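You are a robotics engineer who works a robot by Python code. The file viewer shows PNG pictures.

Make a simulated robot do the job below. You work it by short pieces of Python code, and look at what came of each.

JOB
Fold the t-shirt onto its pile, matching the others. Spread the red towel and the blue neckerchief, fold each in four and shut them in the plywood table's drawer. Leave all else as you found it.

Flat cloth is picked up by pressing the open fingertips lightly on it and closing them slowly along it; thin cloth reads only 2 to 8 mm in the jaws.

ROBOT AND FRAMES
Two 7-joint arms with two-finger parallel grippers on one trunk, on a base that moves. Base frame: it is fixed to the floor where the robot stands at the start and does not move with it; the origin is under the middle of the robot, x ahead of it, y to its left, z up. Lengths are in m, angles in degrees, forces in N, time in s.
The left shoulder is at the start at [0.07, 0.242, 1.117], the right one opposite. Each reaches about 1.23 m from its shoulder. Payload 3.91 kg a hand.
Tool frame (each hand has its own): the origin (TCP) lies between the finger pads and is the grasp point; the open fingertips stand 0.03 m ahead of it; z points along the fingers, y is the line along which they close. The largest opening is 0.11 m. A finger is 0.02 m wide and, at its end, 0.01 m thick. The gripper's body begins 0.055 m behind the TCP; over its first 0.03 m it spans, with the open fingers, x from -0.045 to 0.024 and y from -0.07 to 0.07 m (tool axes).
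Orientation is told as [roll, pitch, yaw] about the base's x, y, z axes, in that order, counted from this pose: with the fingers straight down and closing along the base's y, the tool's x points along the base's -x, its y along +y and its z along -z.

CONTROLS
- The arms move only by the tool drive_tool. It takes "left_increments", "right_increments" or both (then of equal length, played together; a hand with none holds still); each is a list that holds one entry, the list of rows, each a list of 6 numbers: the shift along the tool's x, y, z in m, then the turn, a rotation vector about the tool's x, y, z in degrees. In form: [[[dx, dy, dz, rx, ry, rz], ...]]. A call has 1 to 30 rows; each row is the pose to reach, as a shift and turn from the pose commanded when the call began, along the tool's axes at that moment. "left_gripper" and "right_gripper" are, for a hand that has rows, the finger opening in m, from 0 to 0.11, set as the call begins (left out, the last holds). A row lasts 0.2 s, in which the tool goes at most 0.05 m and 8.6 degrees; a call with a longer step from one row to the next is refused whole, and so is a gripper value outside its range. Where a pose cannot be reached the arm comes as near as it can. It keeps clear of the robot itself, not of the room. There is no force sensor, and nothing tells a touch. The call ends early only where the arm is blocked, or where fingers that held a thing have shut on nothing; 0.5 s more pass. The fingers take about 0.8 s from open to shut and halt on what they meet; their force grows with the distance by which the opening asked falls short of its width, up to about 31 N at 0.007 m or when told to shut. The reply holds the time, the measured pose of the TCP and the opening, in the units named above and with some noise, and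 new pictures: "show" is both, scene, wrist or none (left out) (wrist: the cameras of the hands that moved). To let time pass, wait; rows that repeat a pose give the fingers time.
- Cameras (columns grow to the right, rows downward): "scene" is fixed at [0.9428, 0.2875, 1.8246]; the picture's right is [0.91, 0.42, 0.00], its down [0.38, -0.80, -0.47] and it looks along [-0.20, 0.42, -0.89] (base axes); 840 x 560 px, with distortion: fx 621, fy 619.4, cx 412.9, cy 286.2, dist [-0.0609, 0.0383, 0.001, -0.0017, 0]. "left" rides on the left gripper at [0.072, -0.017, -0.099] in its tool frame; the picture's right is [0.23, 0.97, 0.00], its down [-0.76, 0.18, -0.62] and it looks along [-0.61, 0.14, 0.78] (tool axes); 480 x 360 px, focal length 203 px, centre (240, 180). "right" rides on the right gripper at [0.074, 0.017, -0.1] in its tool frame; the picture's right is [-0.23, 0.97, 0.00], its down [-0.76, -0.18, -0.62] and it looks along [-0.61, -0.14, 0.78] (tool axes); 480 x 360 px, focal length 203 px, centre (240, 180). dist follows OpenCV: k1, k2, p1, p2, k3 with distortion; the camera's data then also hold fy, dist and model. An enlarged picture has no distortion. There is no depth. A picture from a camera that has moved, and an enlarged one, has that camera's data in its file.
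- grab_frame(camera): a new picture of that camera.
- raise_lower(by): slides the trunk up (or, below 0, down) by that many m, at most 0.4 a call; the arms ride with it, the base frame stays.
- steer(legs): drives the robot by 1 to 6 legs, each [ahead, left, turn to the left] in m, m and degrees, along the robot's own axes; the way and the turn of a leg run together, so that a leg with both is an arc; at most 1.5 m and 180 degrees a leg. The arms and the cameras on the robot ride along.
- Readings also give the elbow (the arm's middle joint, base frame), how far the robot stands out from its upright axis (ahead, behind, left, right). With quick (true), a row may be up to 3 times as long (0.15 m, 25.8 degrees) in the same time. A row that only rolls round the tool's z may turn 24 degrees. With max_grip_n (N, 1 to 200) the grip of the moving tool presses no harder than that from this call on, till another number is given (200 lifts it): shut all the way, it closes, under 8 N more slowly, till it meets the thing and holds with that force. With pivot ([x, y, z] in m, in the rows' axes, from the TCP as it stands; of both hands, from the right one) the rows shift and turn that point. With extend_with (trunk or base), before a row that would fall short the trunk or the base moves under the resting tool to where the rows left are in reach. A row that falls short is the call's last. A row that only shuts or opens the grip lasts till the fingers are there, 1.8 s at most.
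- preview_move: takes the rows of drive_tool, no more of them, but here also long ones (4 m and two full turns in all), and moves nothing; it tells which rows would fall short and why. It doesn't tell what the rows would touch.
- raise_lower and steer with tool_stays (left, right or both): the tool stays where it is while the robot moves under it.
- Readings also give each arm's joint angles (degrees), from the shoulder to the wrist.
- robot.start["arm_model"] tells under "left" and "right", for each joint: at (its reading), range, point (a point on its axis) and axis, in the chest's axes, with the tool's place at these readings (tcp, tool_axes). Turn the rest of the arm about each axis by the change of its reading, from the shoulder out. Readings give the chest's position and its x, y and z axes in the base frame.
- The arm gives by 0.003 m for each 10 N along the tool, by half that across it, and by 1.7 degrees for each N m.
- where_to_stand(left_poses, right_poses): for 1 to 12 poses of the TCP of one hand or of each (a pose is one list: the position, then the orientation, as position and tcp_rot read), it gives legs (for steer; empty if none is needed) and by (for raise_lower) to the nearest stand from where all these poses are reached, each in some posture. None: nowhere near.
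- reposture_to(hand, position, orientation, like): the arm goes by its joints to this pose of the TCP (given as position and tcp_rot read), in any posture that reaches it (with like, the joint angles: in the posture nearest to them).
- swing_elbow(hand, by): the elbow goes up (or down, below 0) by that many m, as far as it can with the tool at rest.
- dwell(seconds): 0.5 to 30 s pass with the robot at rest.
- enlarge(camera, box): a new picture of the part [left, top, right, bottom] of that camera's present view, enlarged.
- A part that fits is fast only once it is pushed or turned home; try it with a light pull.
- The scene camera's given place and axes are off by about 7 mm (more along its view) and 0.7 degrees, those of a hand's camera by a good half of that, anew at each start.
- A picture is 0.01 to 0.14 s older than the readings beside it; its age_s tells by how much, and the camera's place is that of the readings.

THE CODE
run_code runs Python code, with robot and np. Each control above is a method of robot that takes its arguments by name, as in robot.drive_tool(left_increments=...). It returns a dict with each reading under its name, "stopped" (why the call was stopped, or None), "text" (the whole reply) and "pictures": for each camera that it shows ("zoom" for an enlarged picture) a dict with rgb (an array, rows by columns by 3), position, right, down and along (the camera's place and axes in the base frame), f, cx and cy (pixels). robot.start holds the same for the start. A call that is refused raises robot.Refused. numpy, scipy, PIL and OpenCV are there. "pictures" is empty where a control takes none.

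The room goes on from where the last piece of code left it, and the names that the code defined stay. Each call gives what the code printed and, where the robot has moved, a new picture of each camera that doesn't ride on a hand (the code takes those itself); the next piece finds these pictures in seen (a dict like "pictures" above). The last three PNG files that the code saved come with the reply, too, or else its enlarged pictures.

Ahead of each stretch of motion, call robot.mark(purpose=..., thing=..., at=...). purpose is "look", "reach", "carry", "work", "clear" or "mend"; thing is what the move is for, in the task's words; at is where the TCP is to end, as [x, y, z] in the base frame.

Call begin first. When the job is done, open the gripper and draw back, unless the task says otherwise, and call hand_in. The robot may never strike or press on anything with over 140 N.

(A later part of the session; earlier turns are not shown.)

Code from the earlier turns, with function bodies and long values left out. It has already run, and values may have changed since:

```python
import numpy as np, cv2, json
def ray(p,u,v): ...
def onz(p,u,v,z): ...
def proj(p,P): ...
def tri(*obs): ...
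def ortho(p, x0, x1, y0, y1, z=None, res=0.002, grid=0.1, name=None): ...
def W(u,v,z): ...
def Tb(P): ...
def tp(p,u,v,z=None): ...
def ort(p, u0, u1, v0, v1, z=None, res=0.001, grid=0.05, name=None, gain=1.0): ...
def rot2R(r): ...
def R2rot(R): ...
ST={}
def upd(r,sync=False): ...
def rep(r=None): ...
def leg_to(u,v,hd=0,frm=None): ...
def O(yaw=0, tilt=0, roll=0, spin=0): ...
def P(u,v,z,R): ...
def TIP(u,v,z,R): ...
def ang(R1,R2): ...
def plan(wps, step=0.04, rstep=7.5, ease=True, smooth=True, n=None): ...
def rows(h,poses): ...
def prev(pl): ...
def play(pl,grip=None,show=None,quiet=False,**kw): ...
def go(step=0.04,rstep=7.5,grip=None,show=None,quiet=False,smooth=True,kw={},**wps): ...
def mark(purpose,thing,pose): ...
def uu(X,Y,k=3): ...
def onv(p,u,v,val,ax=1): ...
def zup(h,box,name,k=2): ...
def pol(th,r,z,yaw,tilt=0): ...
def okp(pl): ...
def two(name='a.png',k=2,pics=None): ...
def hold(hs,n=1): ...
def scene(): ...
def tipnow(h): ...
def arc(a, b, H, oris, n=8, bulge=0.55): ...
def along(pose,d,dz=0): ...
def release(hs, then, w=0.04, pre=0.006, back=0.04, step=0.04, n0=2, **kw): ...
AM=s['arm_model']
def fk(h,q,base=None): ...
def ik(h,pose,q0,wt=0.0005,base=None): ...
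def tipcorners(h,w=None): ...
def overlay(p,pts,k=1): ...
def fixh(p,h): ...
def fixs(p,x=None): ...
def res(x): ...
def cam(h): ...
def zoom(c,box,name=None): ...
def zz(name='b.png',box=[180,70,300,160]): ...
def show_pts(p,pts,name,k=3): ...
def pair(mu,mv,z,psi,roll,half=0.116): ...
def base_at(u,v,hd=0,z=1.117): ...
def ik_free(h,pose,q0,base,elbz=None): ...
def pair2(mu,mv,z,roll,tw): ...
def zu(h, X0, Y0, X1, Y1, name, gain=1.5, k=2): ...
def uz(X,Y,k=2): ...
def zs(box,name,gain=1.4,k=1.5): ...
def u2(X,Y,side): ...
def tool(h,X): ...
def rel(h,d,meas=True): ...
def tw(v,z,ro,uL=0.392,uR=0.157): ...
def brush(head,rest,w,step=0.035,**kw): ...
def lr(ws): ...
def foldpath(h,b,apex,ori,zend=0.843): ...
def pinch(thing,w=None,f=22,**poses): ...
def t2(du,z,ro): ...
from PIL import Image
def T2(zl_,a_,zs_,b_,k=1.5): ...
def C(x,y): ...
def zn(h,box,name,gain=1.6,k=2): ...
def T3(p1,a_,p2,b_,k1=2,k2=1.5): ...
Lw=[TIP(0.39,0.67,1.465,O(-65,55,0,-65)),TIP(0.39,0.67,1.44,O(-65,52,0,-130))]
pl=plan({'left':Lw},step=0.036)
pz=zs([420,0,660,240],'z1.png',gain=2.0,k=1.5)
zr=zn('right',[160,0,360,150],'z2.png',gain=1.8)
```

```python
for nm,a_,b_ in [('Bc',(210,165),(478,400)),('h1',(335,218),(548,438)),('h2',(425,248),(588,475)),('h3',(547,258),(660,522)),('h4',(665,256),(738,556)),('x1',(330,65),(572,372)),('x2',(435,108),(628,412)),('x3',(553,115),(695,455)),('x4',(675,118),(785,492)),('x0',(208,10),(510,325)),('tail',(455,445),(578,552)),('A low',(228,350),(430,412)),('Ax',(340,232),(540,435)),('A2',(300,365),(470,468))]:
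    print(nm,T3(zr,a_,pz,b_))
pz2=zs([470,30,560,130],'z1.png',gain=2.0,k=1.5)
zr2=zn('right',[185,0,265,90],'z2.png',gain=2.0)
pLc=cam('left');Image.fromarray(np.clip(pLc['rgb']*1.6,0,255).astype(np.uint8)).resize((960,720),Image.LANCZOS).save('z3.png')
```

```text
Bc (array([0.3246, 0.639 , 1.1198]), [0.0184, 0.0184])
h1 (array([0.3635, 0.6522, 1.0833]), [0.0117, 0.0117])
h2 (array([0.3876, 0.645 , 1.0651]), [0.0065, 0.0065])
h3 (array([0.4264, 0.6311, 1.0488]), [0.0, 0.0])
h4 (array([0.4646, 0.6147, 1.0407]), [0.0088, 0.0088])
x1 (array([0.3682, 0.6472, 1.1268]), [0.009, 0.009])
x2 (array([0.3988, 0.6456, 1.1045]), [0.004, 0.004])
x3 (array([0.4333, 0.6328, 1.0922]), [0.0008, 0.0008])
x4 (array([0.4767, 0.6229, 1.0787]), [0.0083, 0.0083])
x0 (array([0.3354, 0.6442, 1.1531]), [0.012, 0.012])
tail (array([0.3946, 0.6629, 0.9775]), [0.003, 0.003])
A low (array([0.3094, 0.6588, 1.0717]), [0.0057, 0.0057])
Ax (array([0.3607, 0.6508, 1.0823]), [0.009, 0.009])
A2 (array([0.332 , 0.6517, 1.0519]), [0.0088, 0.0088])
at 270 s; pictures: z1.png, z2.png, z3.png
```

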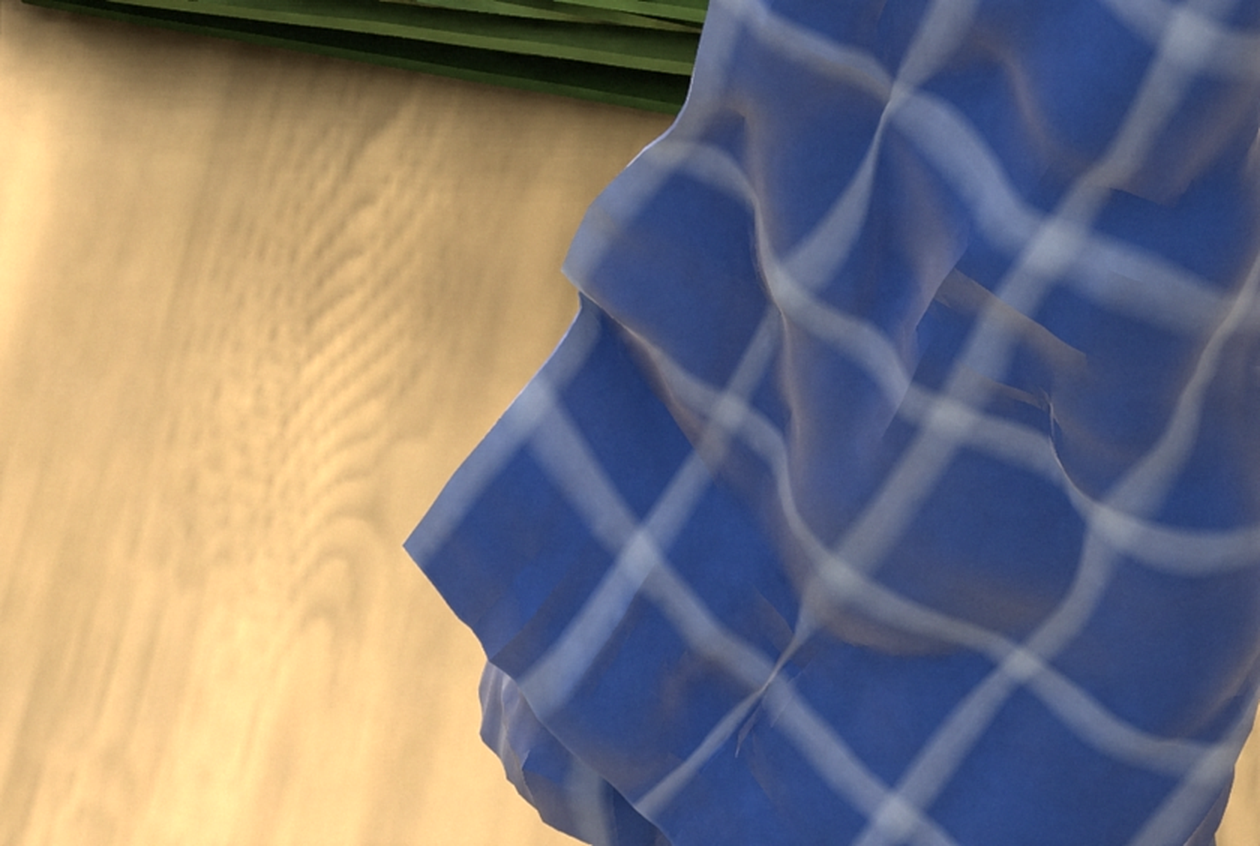

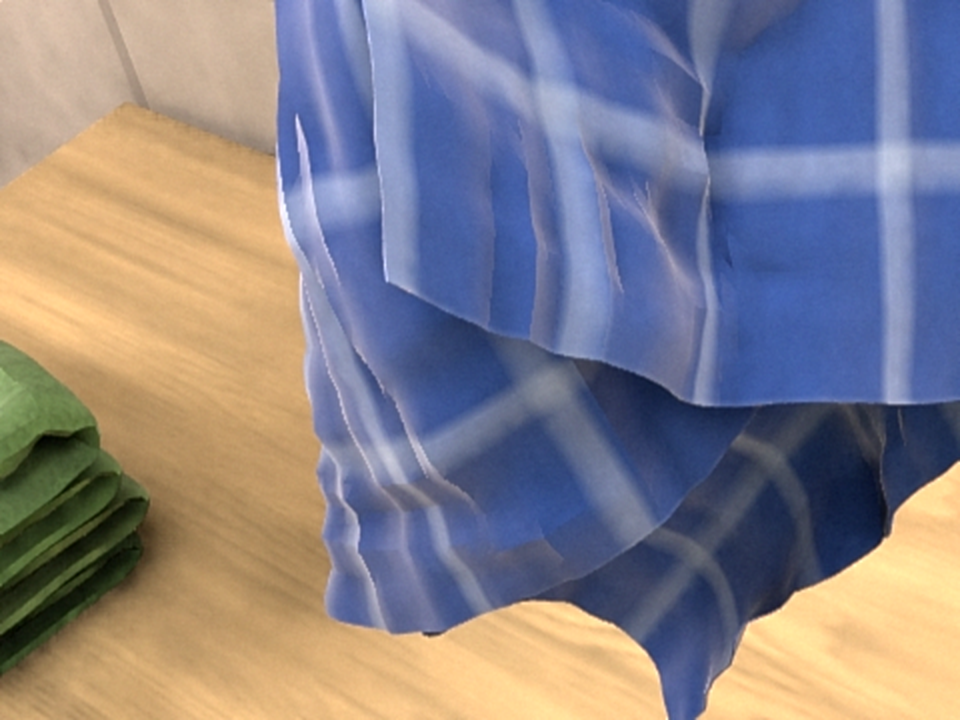

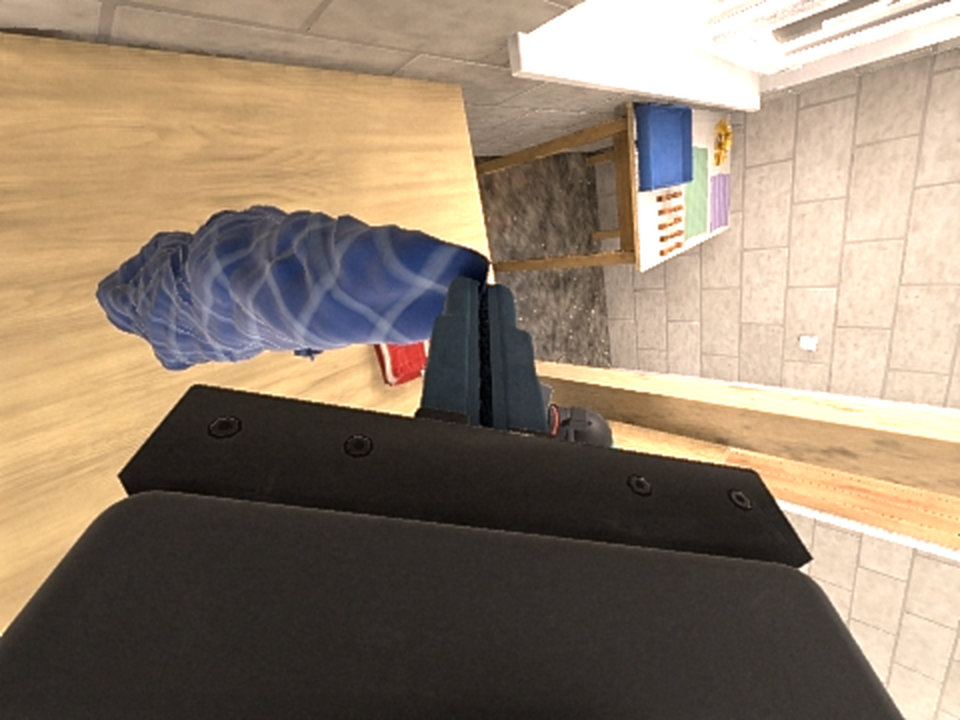

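```python
ims=[];PS=[]
for i in range(4):
    a=zoom('scene',[460,20,600,180]);b=zoom('right',[170,0,330,120]);PS.append((a,b))
    ims.append(np.vstack([np.array(Image.fromarray(np.clip(a['rgb']*2.0,0,255).astype(np.uint8)).crop((180,0,660,564))),np.clip(b['rgb']*1.9,0,255).astype(np.uint8)]))
Image.fromarray(np.hstack(ims)).save('a.png')
```

```text
at 270 s; pictures: a.png
```

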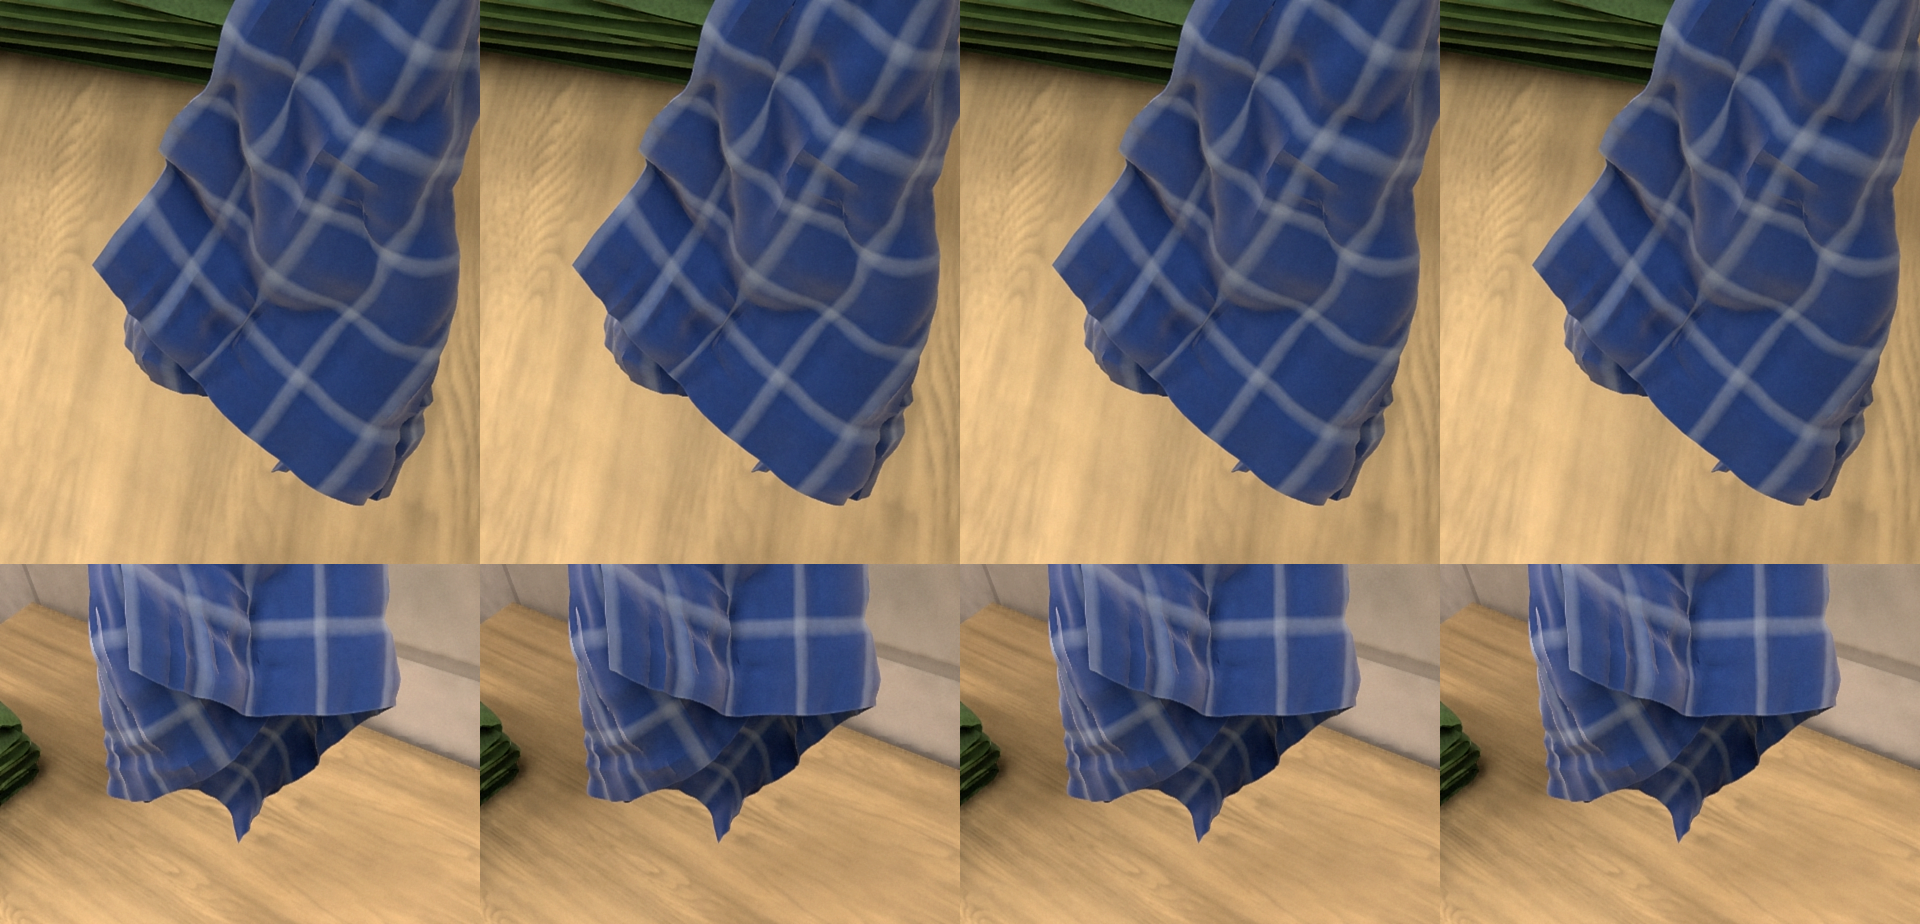

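```python
for nm,a_,b_ in [('Bc',(387,281),(404,546)),('h.5',(490,330),(488,660)),('h1',(580,357),(535,712)),('h2',(705,404),(640,810)),('x1',(555,105),(638,555)),('x2',(705,170),(775,680)),('x3',(895,172),(890,815)),('A low',(330,610),(482,735)),('A edge',(322,450),(488,665))]:
    print(nm,T3(zr2,a_,pz2,b_))
a,b=PS[-1]
def T4(sa,rb): 
    r=tri((a,sa[0]+180,sa[1]),(b,rb[0],rb[1]-564)); return np.round(Tb(r[0]),4),r[1]
for nm,sa,rb in [('Bc',(93,265),(130,669)),('h3',(252,440),(320,716)),('h4',(322,492),(385,710)),('tail',(271,471),(239,842)),('A hem',(200,395),(190,788)),('A low',(127,345),(108,795))]:
    print(nm,T4(sa,rb))
```

```text
Bc (array([0.3159, 0.6306, 1.1355]), [0.0017, 0.0017])
h.5 (array([0.3334, 0.6278, 1.1179]), [0.0012, 0.0012])
h1 (array([0.3444, 0.6216, 1.1107]), [0.0008, 0.0008])
h2 (array([0.3672, 0.6183, 1.0921]), [0.0021, 0.0021])
x1 (array([0.3575, 0.6333, 1.1405]), [0.0015, 0.0015])
x2 (array([0.3863, 0.6314, 1.1183]), [0.0014, 0.0014])
x3 (array([0.4115, 0.6103, 1.1109]), [0.0018, 0.0018])
A low (array([0.3285, 0.7   , 1.0351]), [0.0096, 0.0096])
A edge (array([0.3276, 0.6746, 1.081 ]), [0.0103, 0.0103])
Bc (array([0.3161, 0.6308, 1.1355]), [0.0016, 0.0016])
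h3 (array([0.3993, 0.6007, 1.0788]), [0.0012, 0.0012])
h4 (array([0.4345, 0.5878, 1.067 ]), [0.0019, 0.0019])
tail (array([0.4186, 0.7096, 0.9372]), [0.0017, 0.0017])
A hem (array([0.3721, 0.6842, 1.0195]), [0.0042, 0.0042])
A low (array([0.3292, 0.7032, 1.0317]), [0.0098, 0.0098])
at 270 s; pictures: none, as the robot has not moved
```

```python
print(AM['right']['range'])
Rw=[TIP(0.235,0.57,1.14,O(200,-68)),TIP(0.268,0.636,1.137,O(174,-76))]
pl=plan({'right':Rw},step=0.035)
print(okp(pl))
def jt(pl,ev=3,base=None,q0=None):
    for h in pl:
        q=np.array(ST[h+'_joint angles']) if q0 is None else np.array(q0[h])
        for i,ps in enumerate(pl[h]):
            q,e=ik(h,ps,q,base=base)
            if i%ev==ev-1 or i==len(pl[h])-1: print(h,i,np.round(q),round(e,4),np.round(Tb(fk(h,q,base)[2][3]),2))
jt(pl)
```

```text
[[-66.0, 170.0], [-23.0, 147.0], [-147.0, 147.0], [2.0, 144.0], [-164.0, 164.0], [-115.0, 115.0], [-172.0, 172.0]]
PREVIEW 9 rows: every row is in reach
True
right 2 [  98.   43.  -85.  128. -110.   33.   34.] 0.0 [-0.29  0.06  1.18]
right 5 [  92.   29.  -79.  133. -145.   65.   71.] 0.0 [-0.16  0.11  1.14]
right 8 [  92.   16.  -82.  131. -158.   88.   84.] 0.0 [-0.07  0.18  1.14]
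at 270 s; pictures: scene
```

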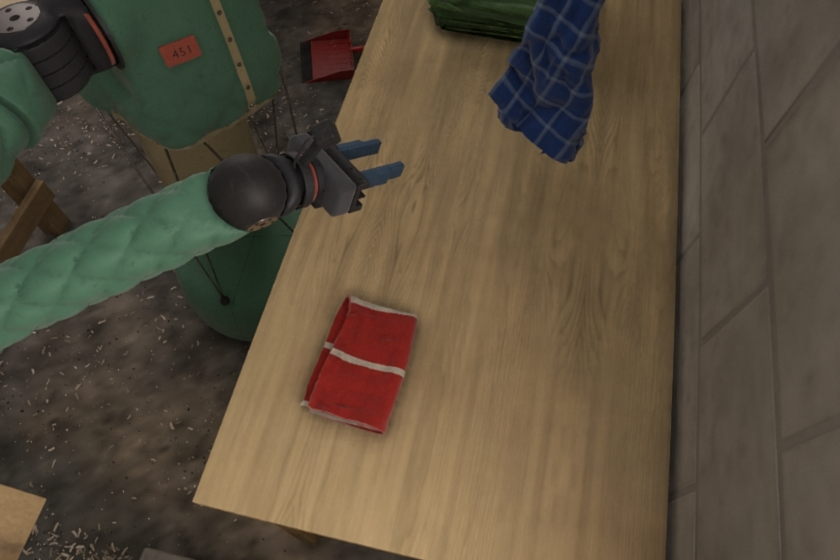

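```python
Rw=[TIP(0.237,0.565,1.145,O(203,-66)),TIP(0.274,0.632,1.143,O(178,-74))]
pl=plan({'right':Rw},step=0.035)
assert okp(pl)
mark('reach','blue neckerchief',Rw[-1])
play(pl,grip={'right':0.034})
pz2=zs([455,30,565,140],'z1.png',gain=2.0,k=1.5)
zr2=zn('right',[140,20,320,180],'z2.png',gain=2.0)
```

```text
PREVIEW 9 rows: every row is in reach
left [0.3799 0.6915 1.4584] rot [ 44.5  30.2 178. ] w 0.0018 err [-0.0001  0.0001 -0.0001] elb [0.27 1.26 1.32] [140.1, 63.7, -95.3, 109.6, 106.3, -70.2, -107.0]
right [0.2443 0.6334 1.1512] rot [ -0.8  74.1 177.2] w 0.0335 err [-0.0009  0.0004 -0.0001] elb [-0.09  0.16  1.23] [102.6, 20.2, -88.5, 132.7, -152.4, 78.8, 90.9]
t 272.8 base [-0.3414  0.8203] -35.0 chest z 1.1164 out [0.69, 0.27, 0.8, 0.47] stopped None
at 274 s; pictures: scene, z1.png, z2.png
```

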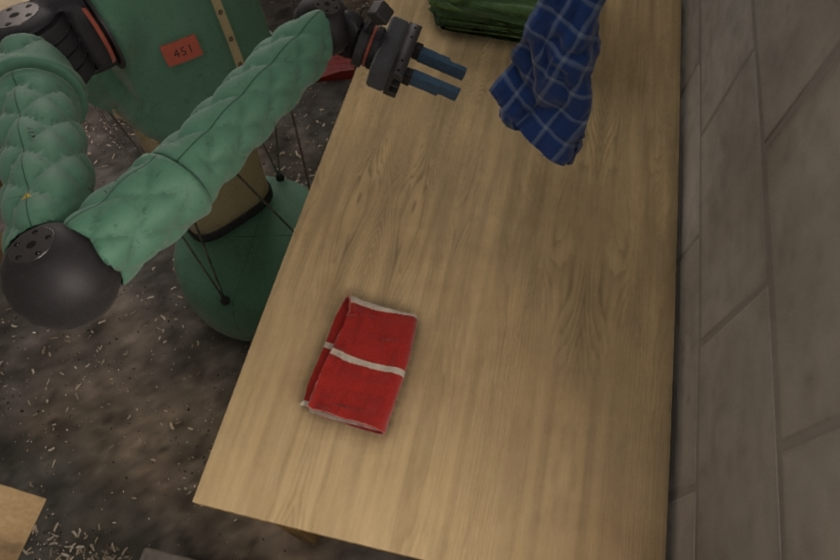

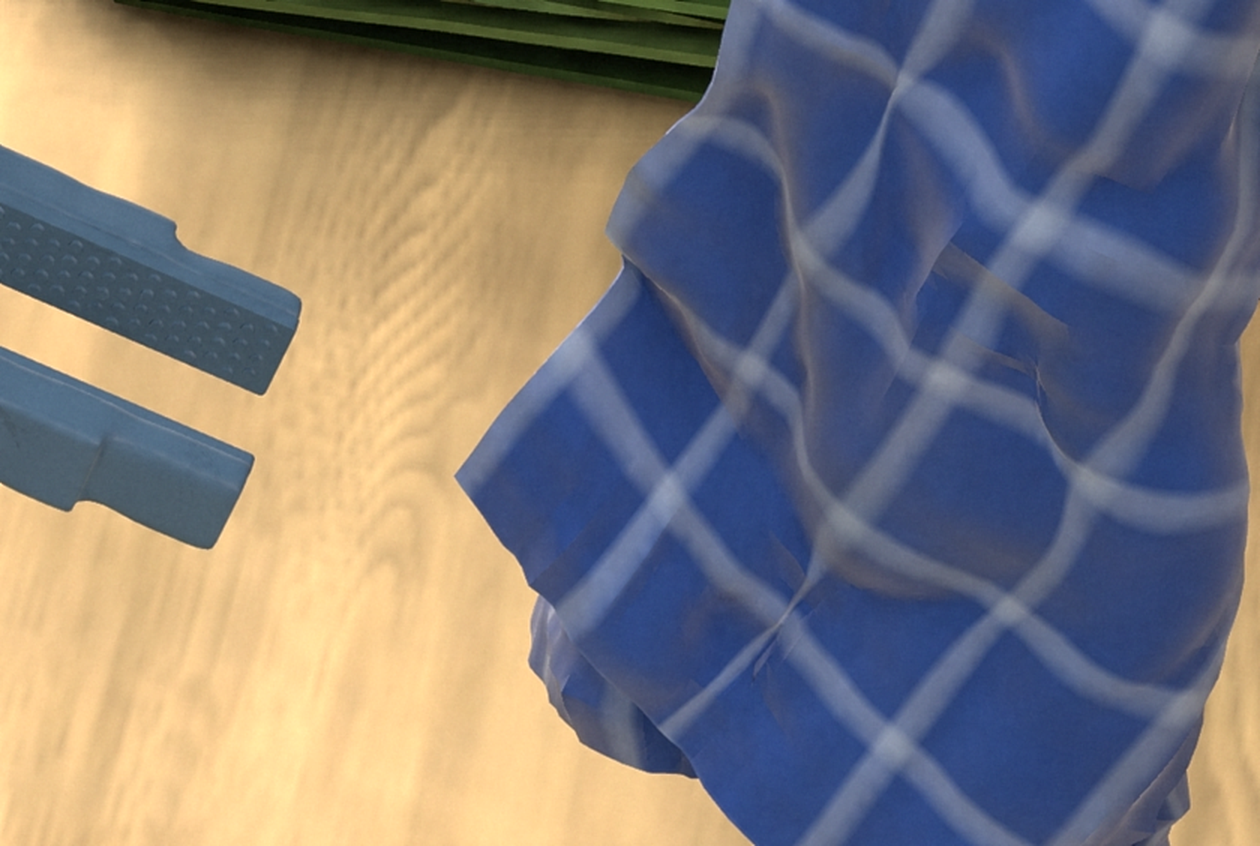

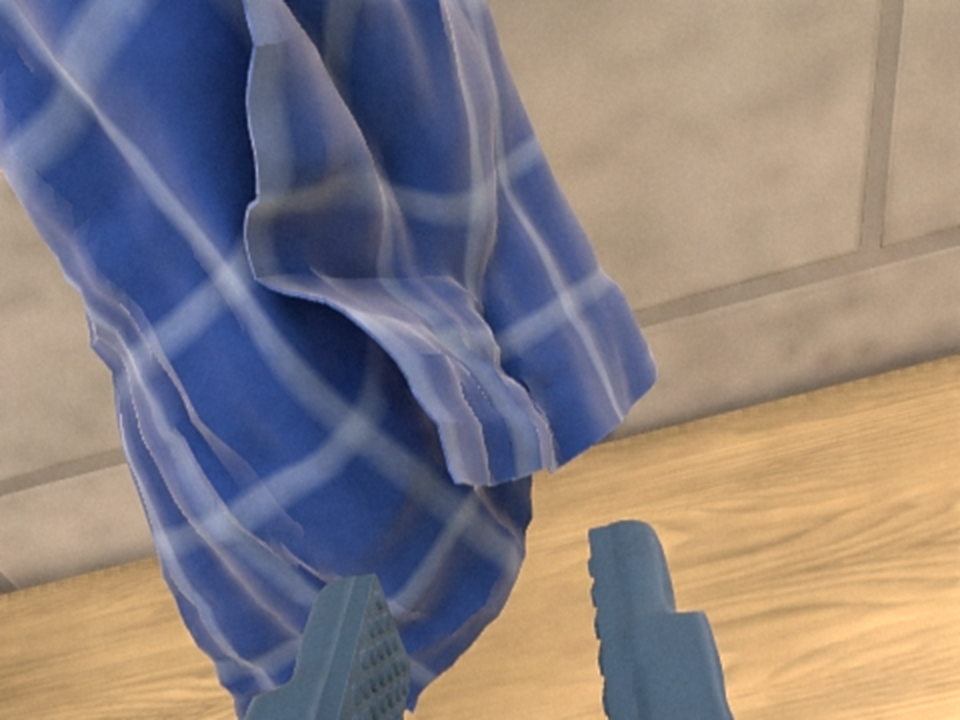

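```python
for nm,a_,b_ in [('Bc',(454,483),(456,476)),('h.5',(492,485),(532,588)),('h1',(540,470),(568,632)),('x0',(425,365),(575,345)),('kink',(255,278),(625,260)),('finger L top',(373,575),(300,318)),('finger R top',(590,530),(253,453))]:
    r=tri((zr2,a_[0]/2,a_[1]/2),(pz2,b_[0]/1.5,b_[1]/1.5)); print(nm,np.round(Tb(r[0]),4),np.round(tool('right',r[0]),4),r[1])
# the inner wing: rays from the right camera at a few pixels, depth bounded by its silhouette in the scene view
```

```text
Bc [0.3131 0.6384 1.1354] [ 0.0036 -0.0074  0.0703] [0.0002, 0.0002]
h.5 [0.3325 0.6328 1.1161] [-0.0096 -0.0024  0.0945] [0.0013, 0.0013]
h1 [0.3406 0.6232 1.1128] [-0.0105  0.0069  0.1035] [0.0009, 0.0009]
x0 [0.3292 0.6435 1.1585] [ 0.0302 -0.0132  0.0793] [0.0078, 0.0078]
kink [0.3378 0.6649 1.1717] [ 0.0449 -0.0349  0.0833] [0.0002, 0.0002]
finger L top [0.2758 0.6512 1.1536] [ 0.0107 -0.0189  0.0291] [0.0025, 0.0025]
finger R top [0.274  0.6156 1.1528] [0.0099 0.0167 0.0287] [0.0012, 0.0012]
at 274 s; pictures: none, as the robot has not moved
```

```python
g=rel('right',[0.004,-0.0005,0.068],meas=False)
mark('reach','blue neckerchief',g)
go(step=0.022,right=[g])
pz2=zs([455,30,565,140],'z1.png',gain=2.0,k=1.5)
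zr2=zn('right',[160,80,300,200],'z2.png',gain=2.0)
```

```text
left [0.3796 0.6921 1.4586] rot [ 44.5  30.2 178. ] w 0.0018 err [-0.0004  0.0007  0.0001] elb [0.27 1.26 1.32] [140.2, 63.7, -95.2, 109.5, 106.4, -70.3, -107.0]
right [0.3111 0.6315 1.1363] rot [ -0.6  74.1 177.4] w 0.0335 err [-0.0005  0.0003 -0.0001] elb [-0.07  0.18  1.21] [100.5, 17.6, -89.8, 124.7, -154.7, 73.7, 88.6]
t 275.1 base [-0.3414  0.8203] -35.0 chest z 1.1155 out [0.69, 0.27, 0.8, 0.44] stopped None
at 275 s; pictures: scene, z1.png, z2.png
```

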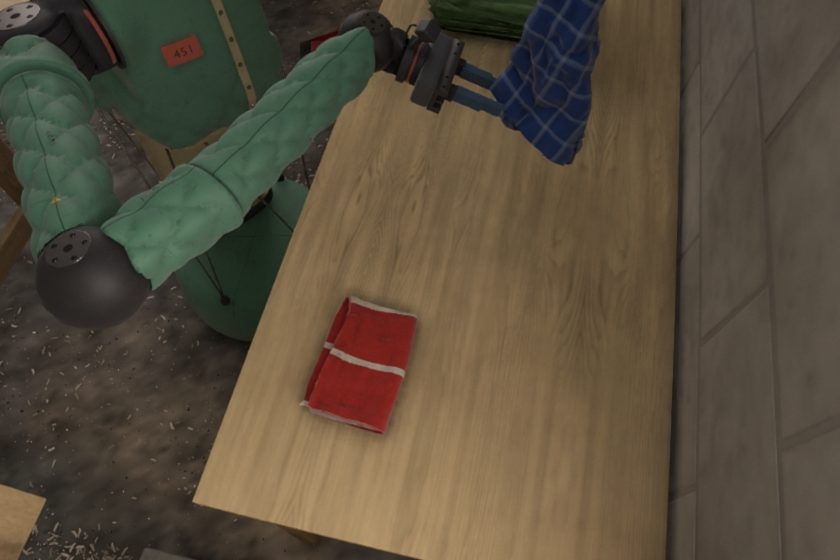

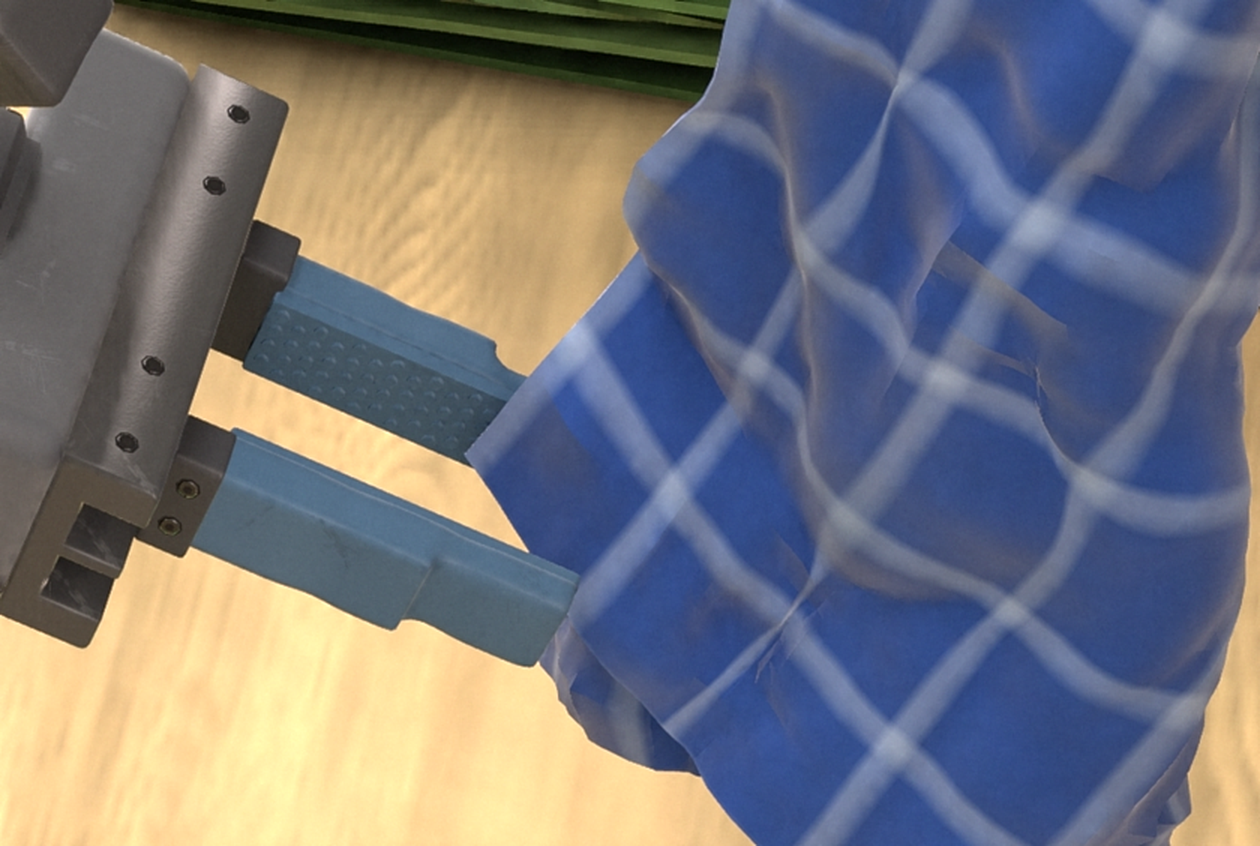

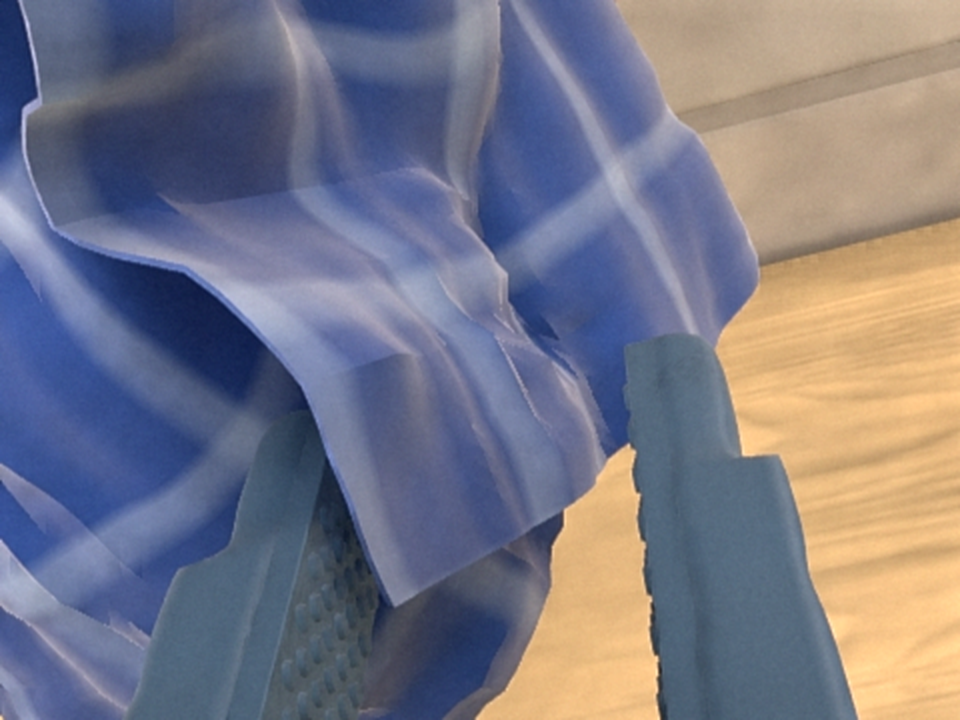

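```python
r=tri((zr2,394/2,606/2),(pz2,466/1.5,456/1.5)); c=tool('right',r[0]); print(np.round(c,4),r[1])
g=rel('right',[np.clip(c[0],0,0.006),0,np.clip(c[2]-0.002,0,0.006)],meas=False)
mark('work','blue neckerchief',g)
play({'right':[g,g]},grip=0.0,max_grip_n=26)
zr2=zn('right',[160,80,300,200],'z2.png',gain=2.0)
pz2=zs([455,30,565,140],'z1.png',gain=2.0,k=1.5)
```

```text
[-0.0008 -0.0117  0.0023] [0.0011, 0.0011]
left [0.3801 0.6921 1.4583] rot [ 44.5  30.2 178. ] w 0.0018 err [ 0.0001  0.0007 -0.0002] elb [0.27 1.26 1.32] [140.2, 63.7, -95.3, 109.6, 106.3, -70.2, -107.0]
right [0.3119 0.6315 1.1366] rot [ -0.4  73.7 177.6] w 0.0018 err [0.     0.0003 0.0003] elb [-0.07  0.18  1.22] [100.8, 17.5, -90.1, 124.6, -154.2, 73.5, 88.7]
t 277.3 base [-0.3414  0.8203] -35.0 chest z 1.1168 out [0.69, 0.27, 0.8, 0.44] stopped None
at 277 s; pictures: scene, z2.png, z1.png
```

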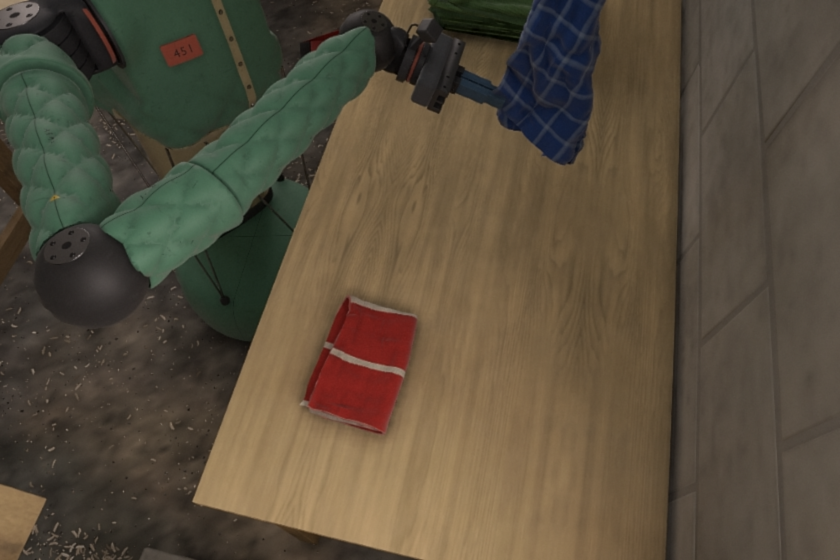

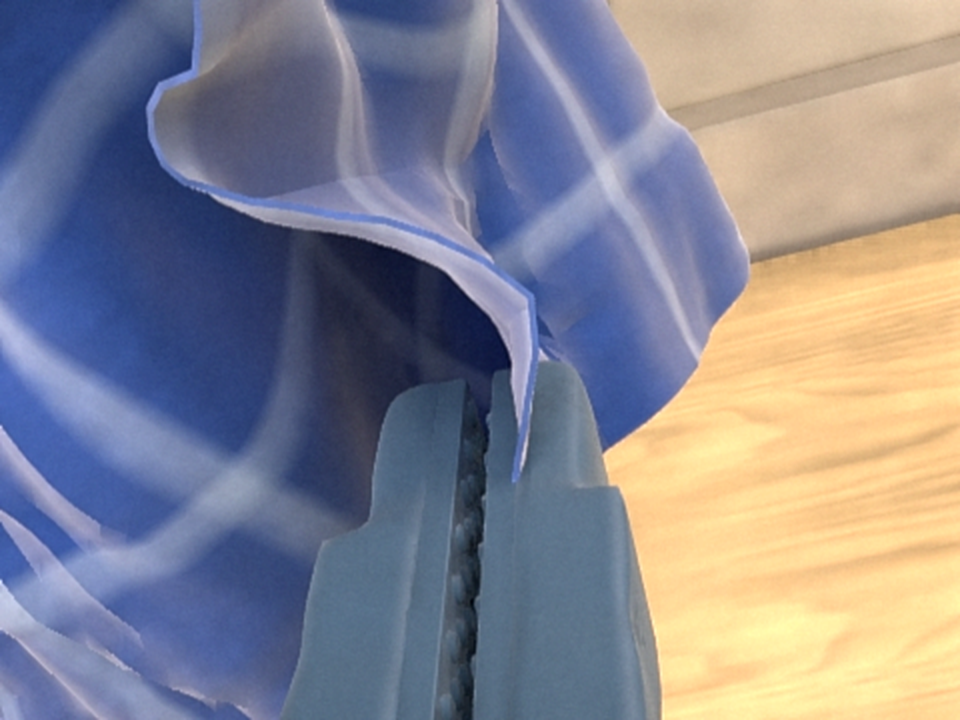

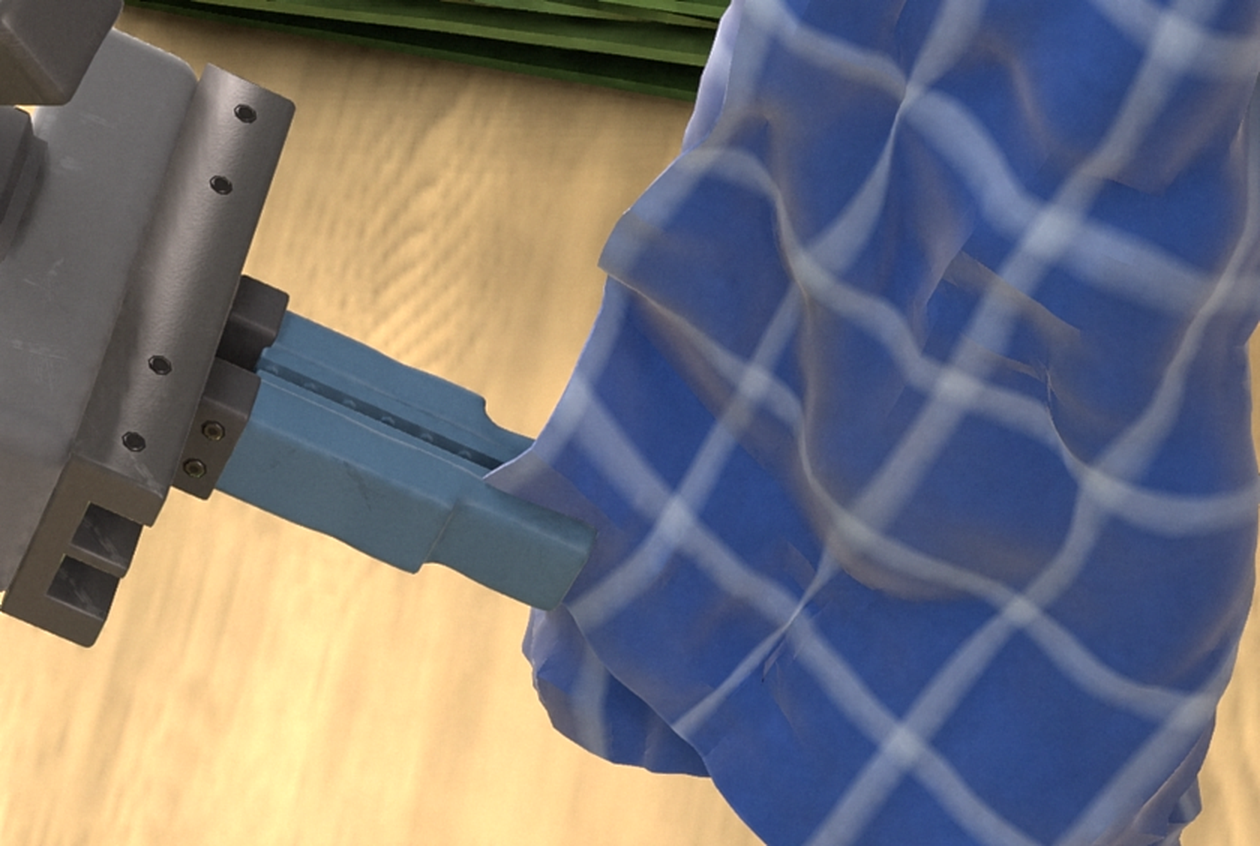

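```python
print(tipnow('left'),tipnow('right'),np.linalg.norm(tipnow('left')-tipnow('right')))
Lw=[TIP(0.34,0.77,1.39,O(-78,42,0,-122)),TIP(0.20,0.872,1.26,O(-90,25,0,-118))]
Rw=[TIP(0.28,0.565,1.195,O(215,-52)),TIP(0.20,0.548,1.26,O(250,-28))]
pl=plan({'left':Lw,'right':Rw},step=0.03,rstep=6)
print(okp(pl)); jt(pl)
tipd=lambda pl:[round(float(np.linalg.norm((a[0]+0.03*a[1][:,2])-(b[0]+0.03*b[1][:,2]))),3) for a,b in zip(pl['left'],pl['right'])]
print(tipd(pl))
```

```text
[0.39 0.67 1.44] [0.3407 0.6302 1.128 ] 0.31834231593698503
PREVIEW 16 rows: every row is in reach
True
left 2 [ 139.   67.  -95.  108.  112.  -73. -113.] 0.0 [0.26 1.27 1.31]
left 5 [ 140.   71.  -95.  111.  117.  -78. -116.] 0.0 [0.25 1.3  1.28]
left 8 [ 140.   75.  -94.  114.  121.  -84. -117.] 0.0 [0.24 1.33 1.26]
left 11 [ 141.   79.  -94.  121.  125.  -90. -117.] 0.0 [0.22 1.35 1.23]
left 14 [ 142.   84.  -94.  131.  128.  -95. -115.] 0.0 [0.2  1.38 1.19]
left 15 [ 142.   85.  -94.  132.  129.  -96. -115.] 0.0 [0.2  1.38 1.18]
right 2 [ 104.   24.  -90.  122. -138.   56.   74.] 0.0 [-0.14  0.14  1.24]
right 5 [ 110.   30.  -90.  119. -108.   43.   44.] 0.0 [-0.2   0.12  1.28]
right 8 [108.  32. -84. 114. -79.  50.  12.] 0.0 [-0.21  0.11  1.27]
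right 11 [108.  31. -79. 109. -65.  65.  -8.] 0.0 [-0.2   0.11  1.27]
right 14 [110.  29. -77. 105. -56.  79. -21.] 0.0 [-0.19  0.13  1.29]
right 15 [110.  28. -77. 104. -55.  81. -22.] 0.0 [-0.18  0.13  1.29]
[0.315, 0.31, 0.304, 0.3, 0.296, 0.293, 0.291, 0.289, 0.289, 0.289, 0.291, 0.295, 0.301, 0.31, 0.318, 0.324]
at 277 s; pictures: scene
```

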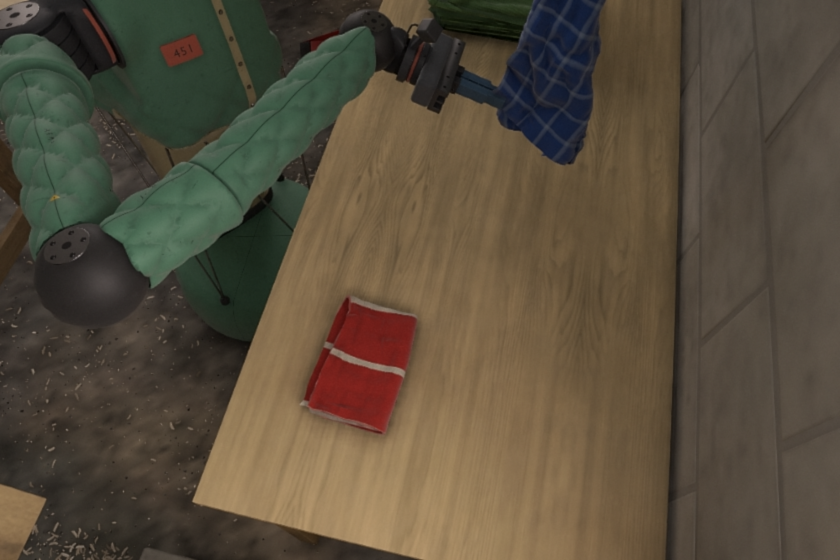

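```python
mark('work','blue neckerchief',Rw[-1])
play(pl)
pz2=zs([300,0,600,260],'z1.png',gain=1.8,k=1.5)
pics=two()
```

```text
left [0.1998 0.8854 1.2872] rot [ 22.2  11.4 154.2] w 0.0018 err [-0.0002  0.0007  0.    ] elb [0.21 1.38 1.19] [141.2, 84.7, -90.0, 133.5, 130.1, -96.2, -112.8]
right [0.1949 0.5348 1.2871] rot [  -0.1   28.  -110.3] w 0.0018 err [-0.0003  0.      0.0006] elb [-0.2   0.13  1.32] [114.1, 30.4, -80.2, 106.7, -52.4, 78.1, -23.2]
t 281.0 base [-0.3414  0.8203] -35.0 chest z 1.1174 out [0.68, 0.27, 0.86, 0.56] stopped None
at 283 s; pictures: scene, z1.png, a.png
```

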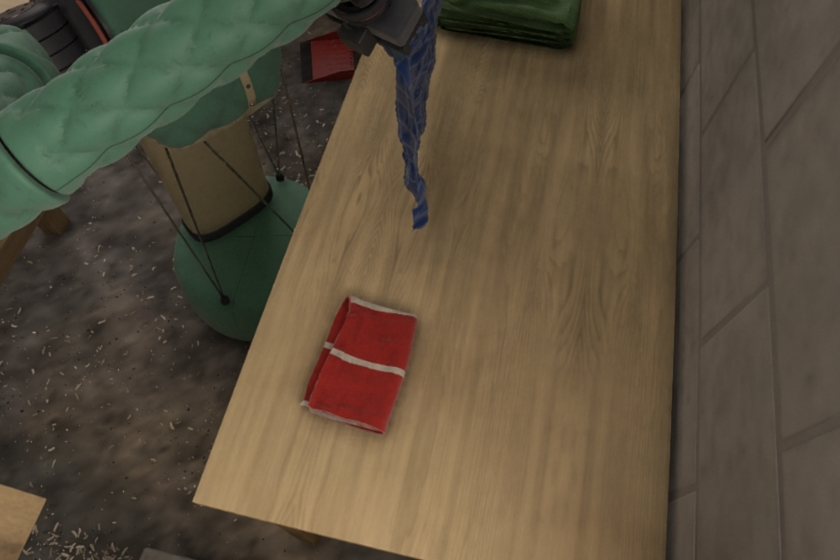

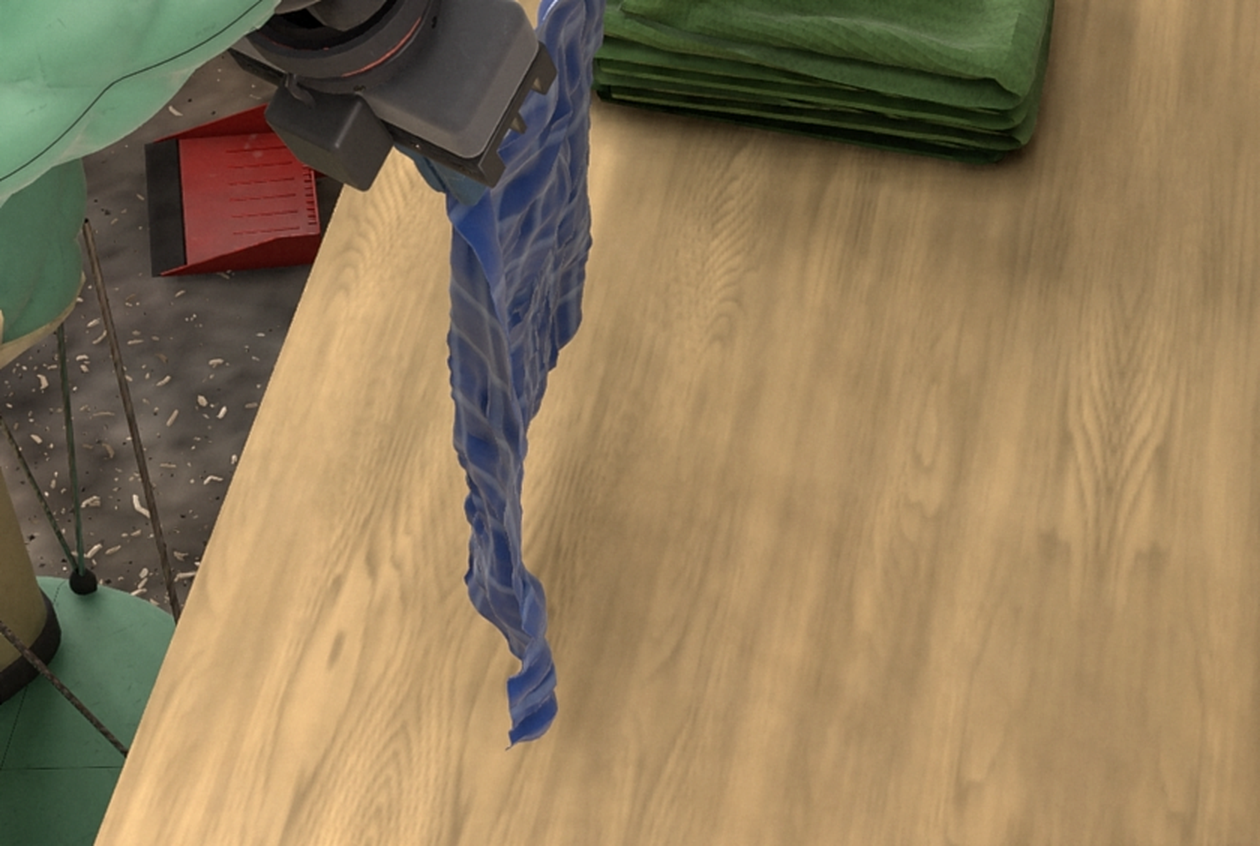

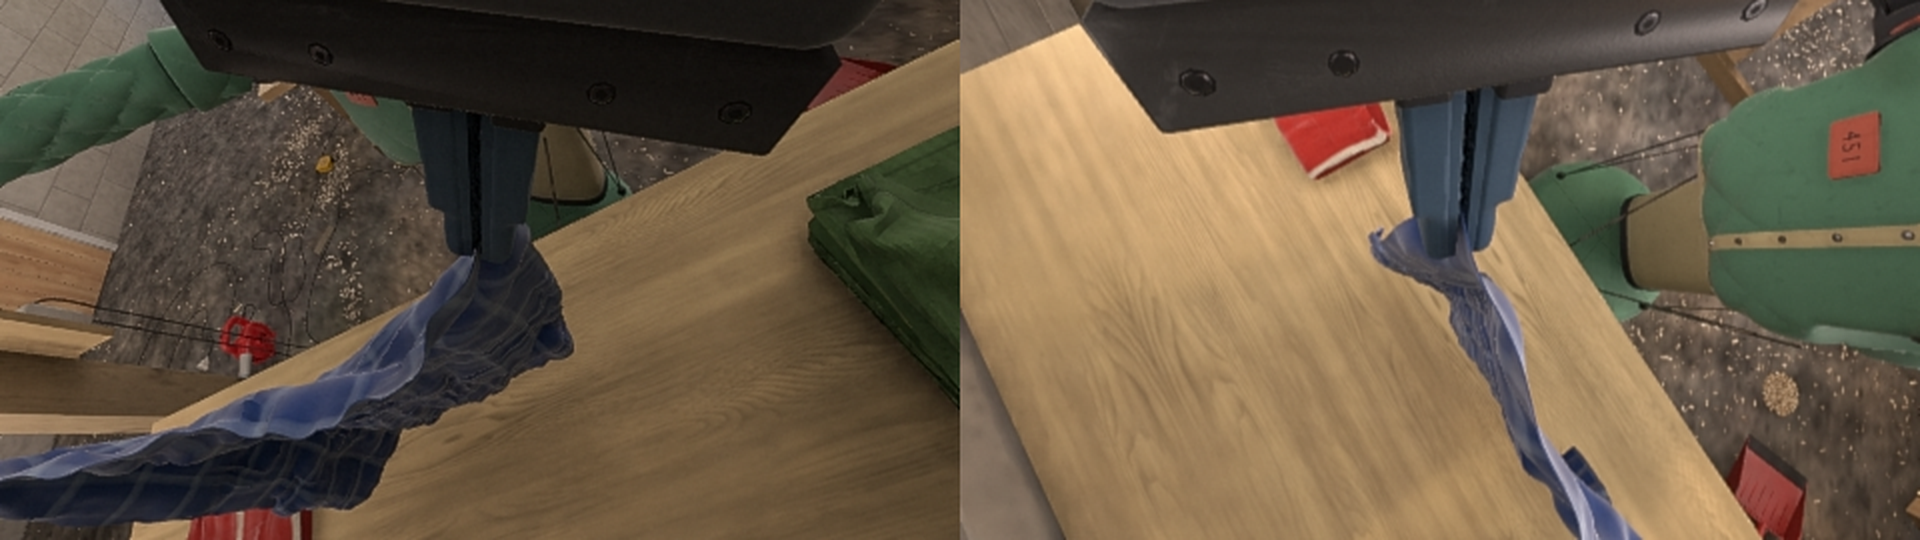

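```python
zl=zu('left',200,195,320,295,'z1.png',gain=2.6)
zr=zu('right',230,240,390,360,'z2.png',gain=2.0)
zl2=zu('left',0,200,240,360,'z3.png',gain=2.4)
# near-right lower corner
r=tri((pz2,507/1.5,748/1.5),(pics[1],)+tuple(u2(1377,228,'r')));print(np.round(Tb(r[0]),4),r[1])
```

```text
[0.2286 0.503  0.9271] [0.0004, 0.0004]
at 284 s; pictures: z1.png, z2.png, z3.png
```

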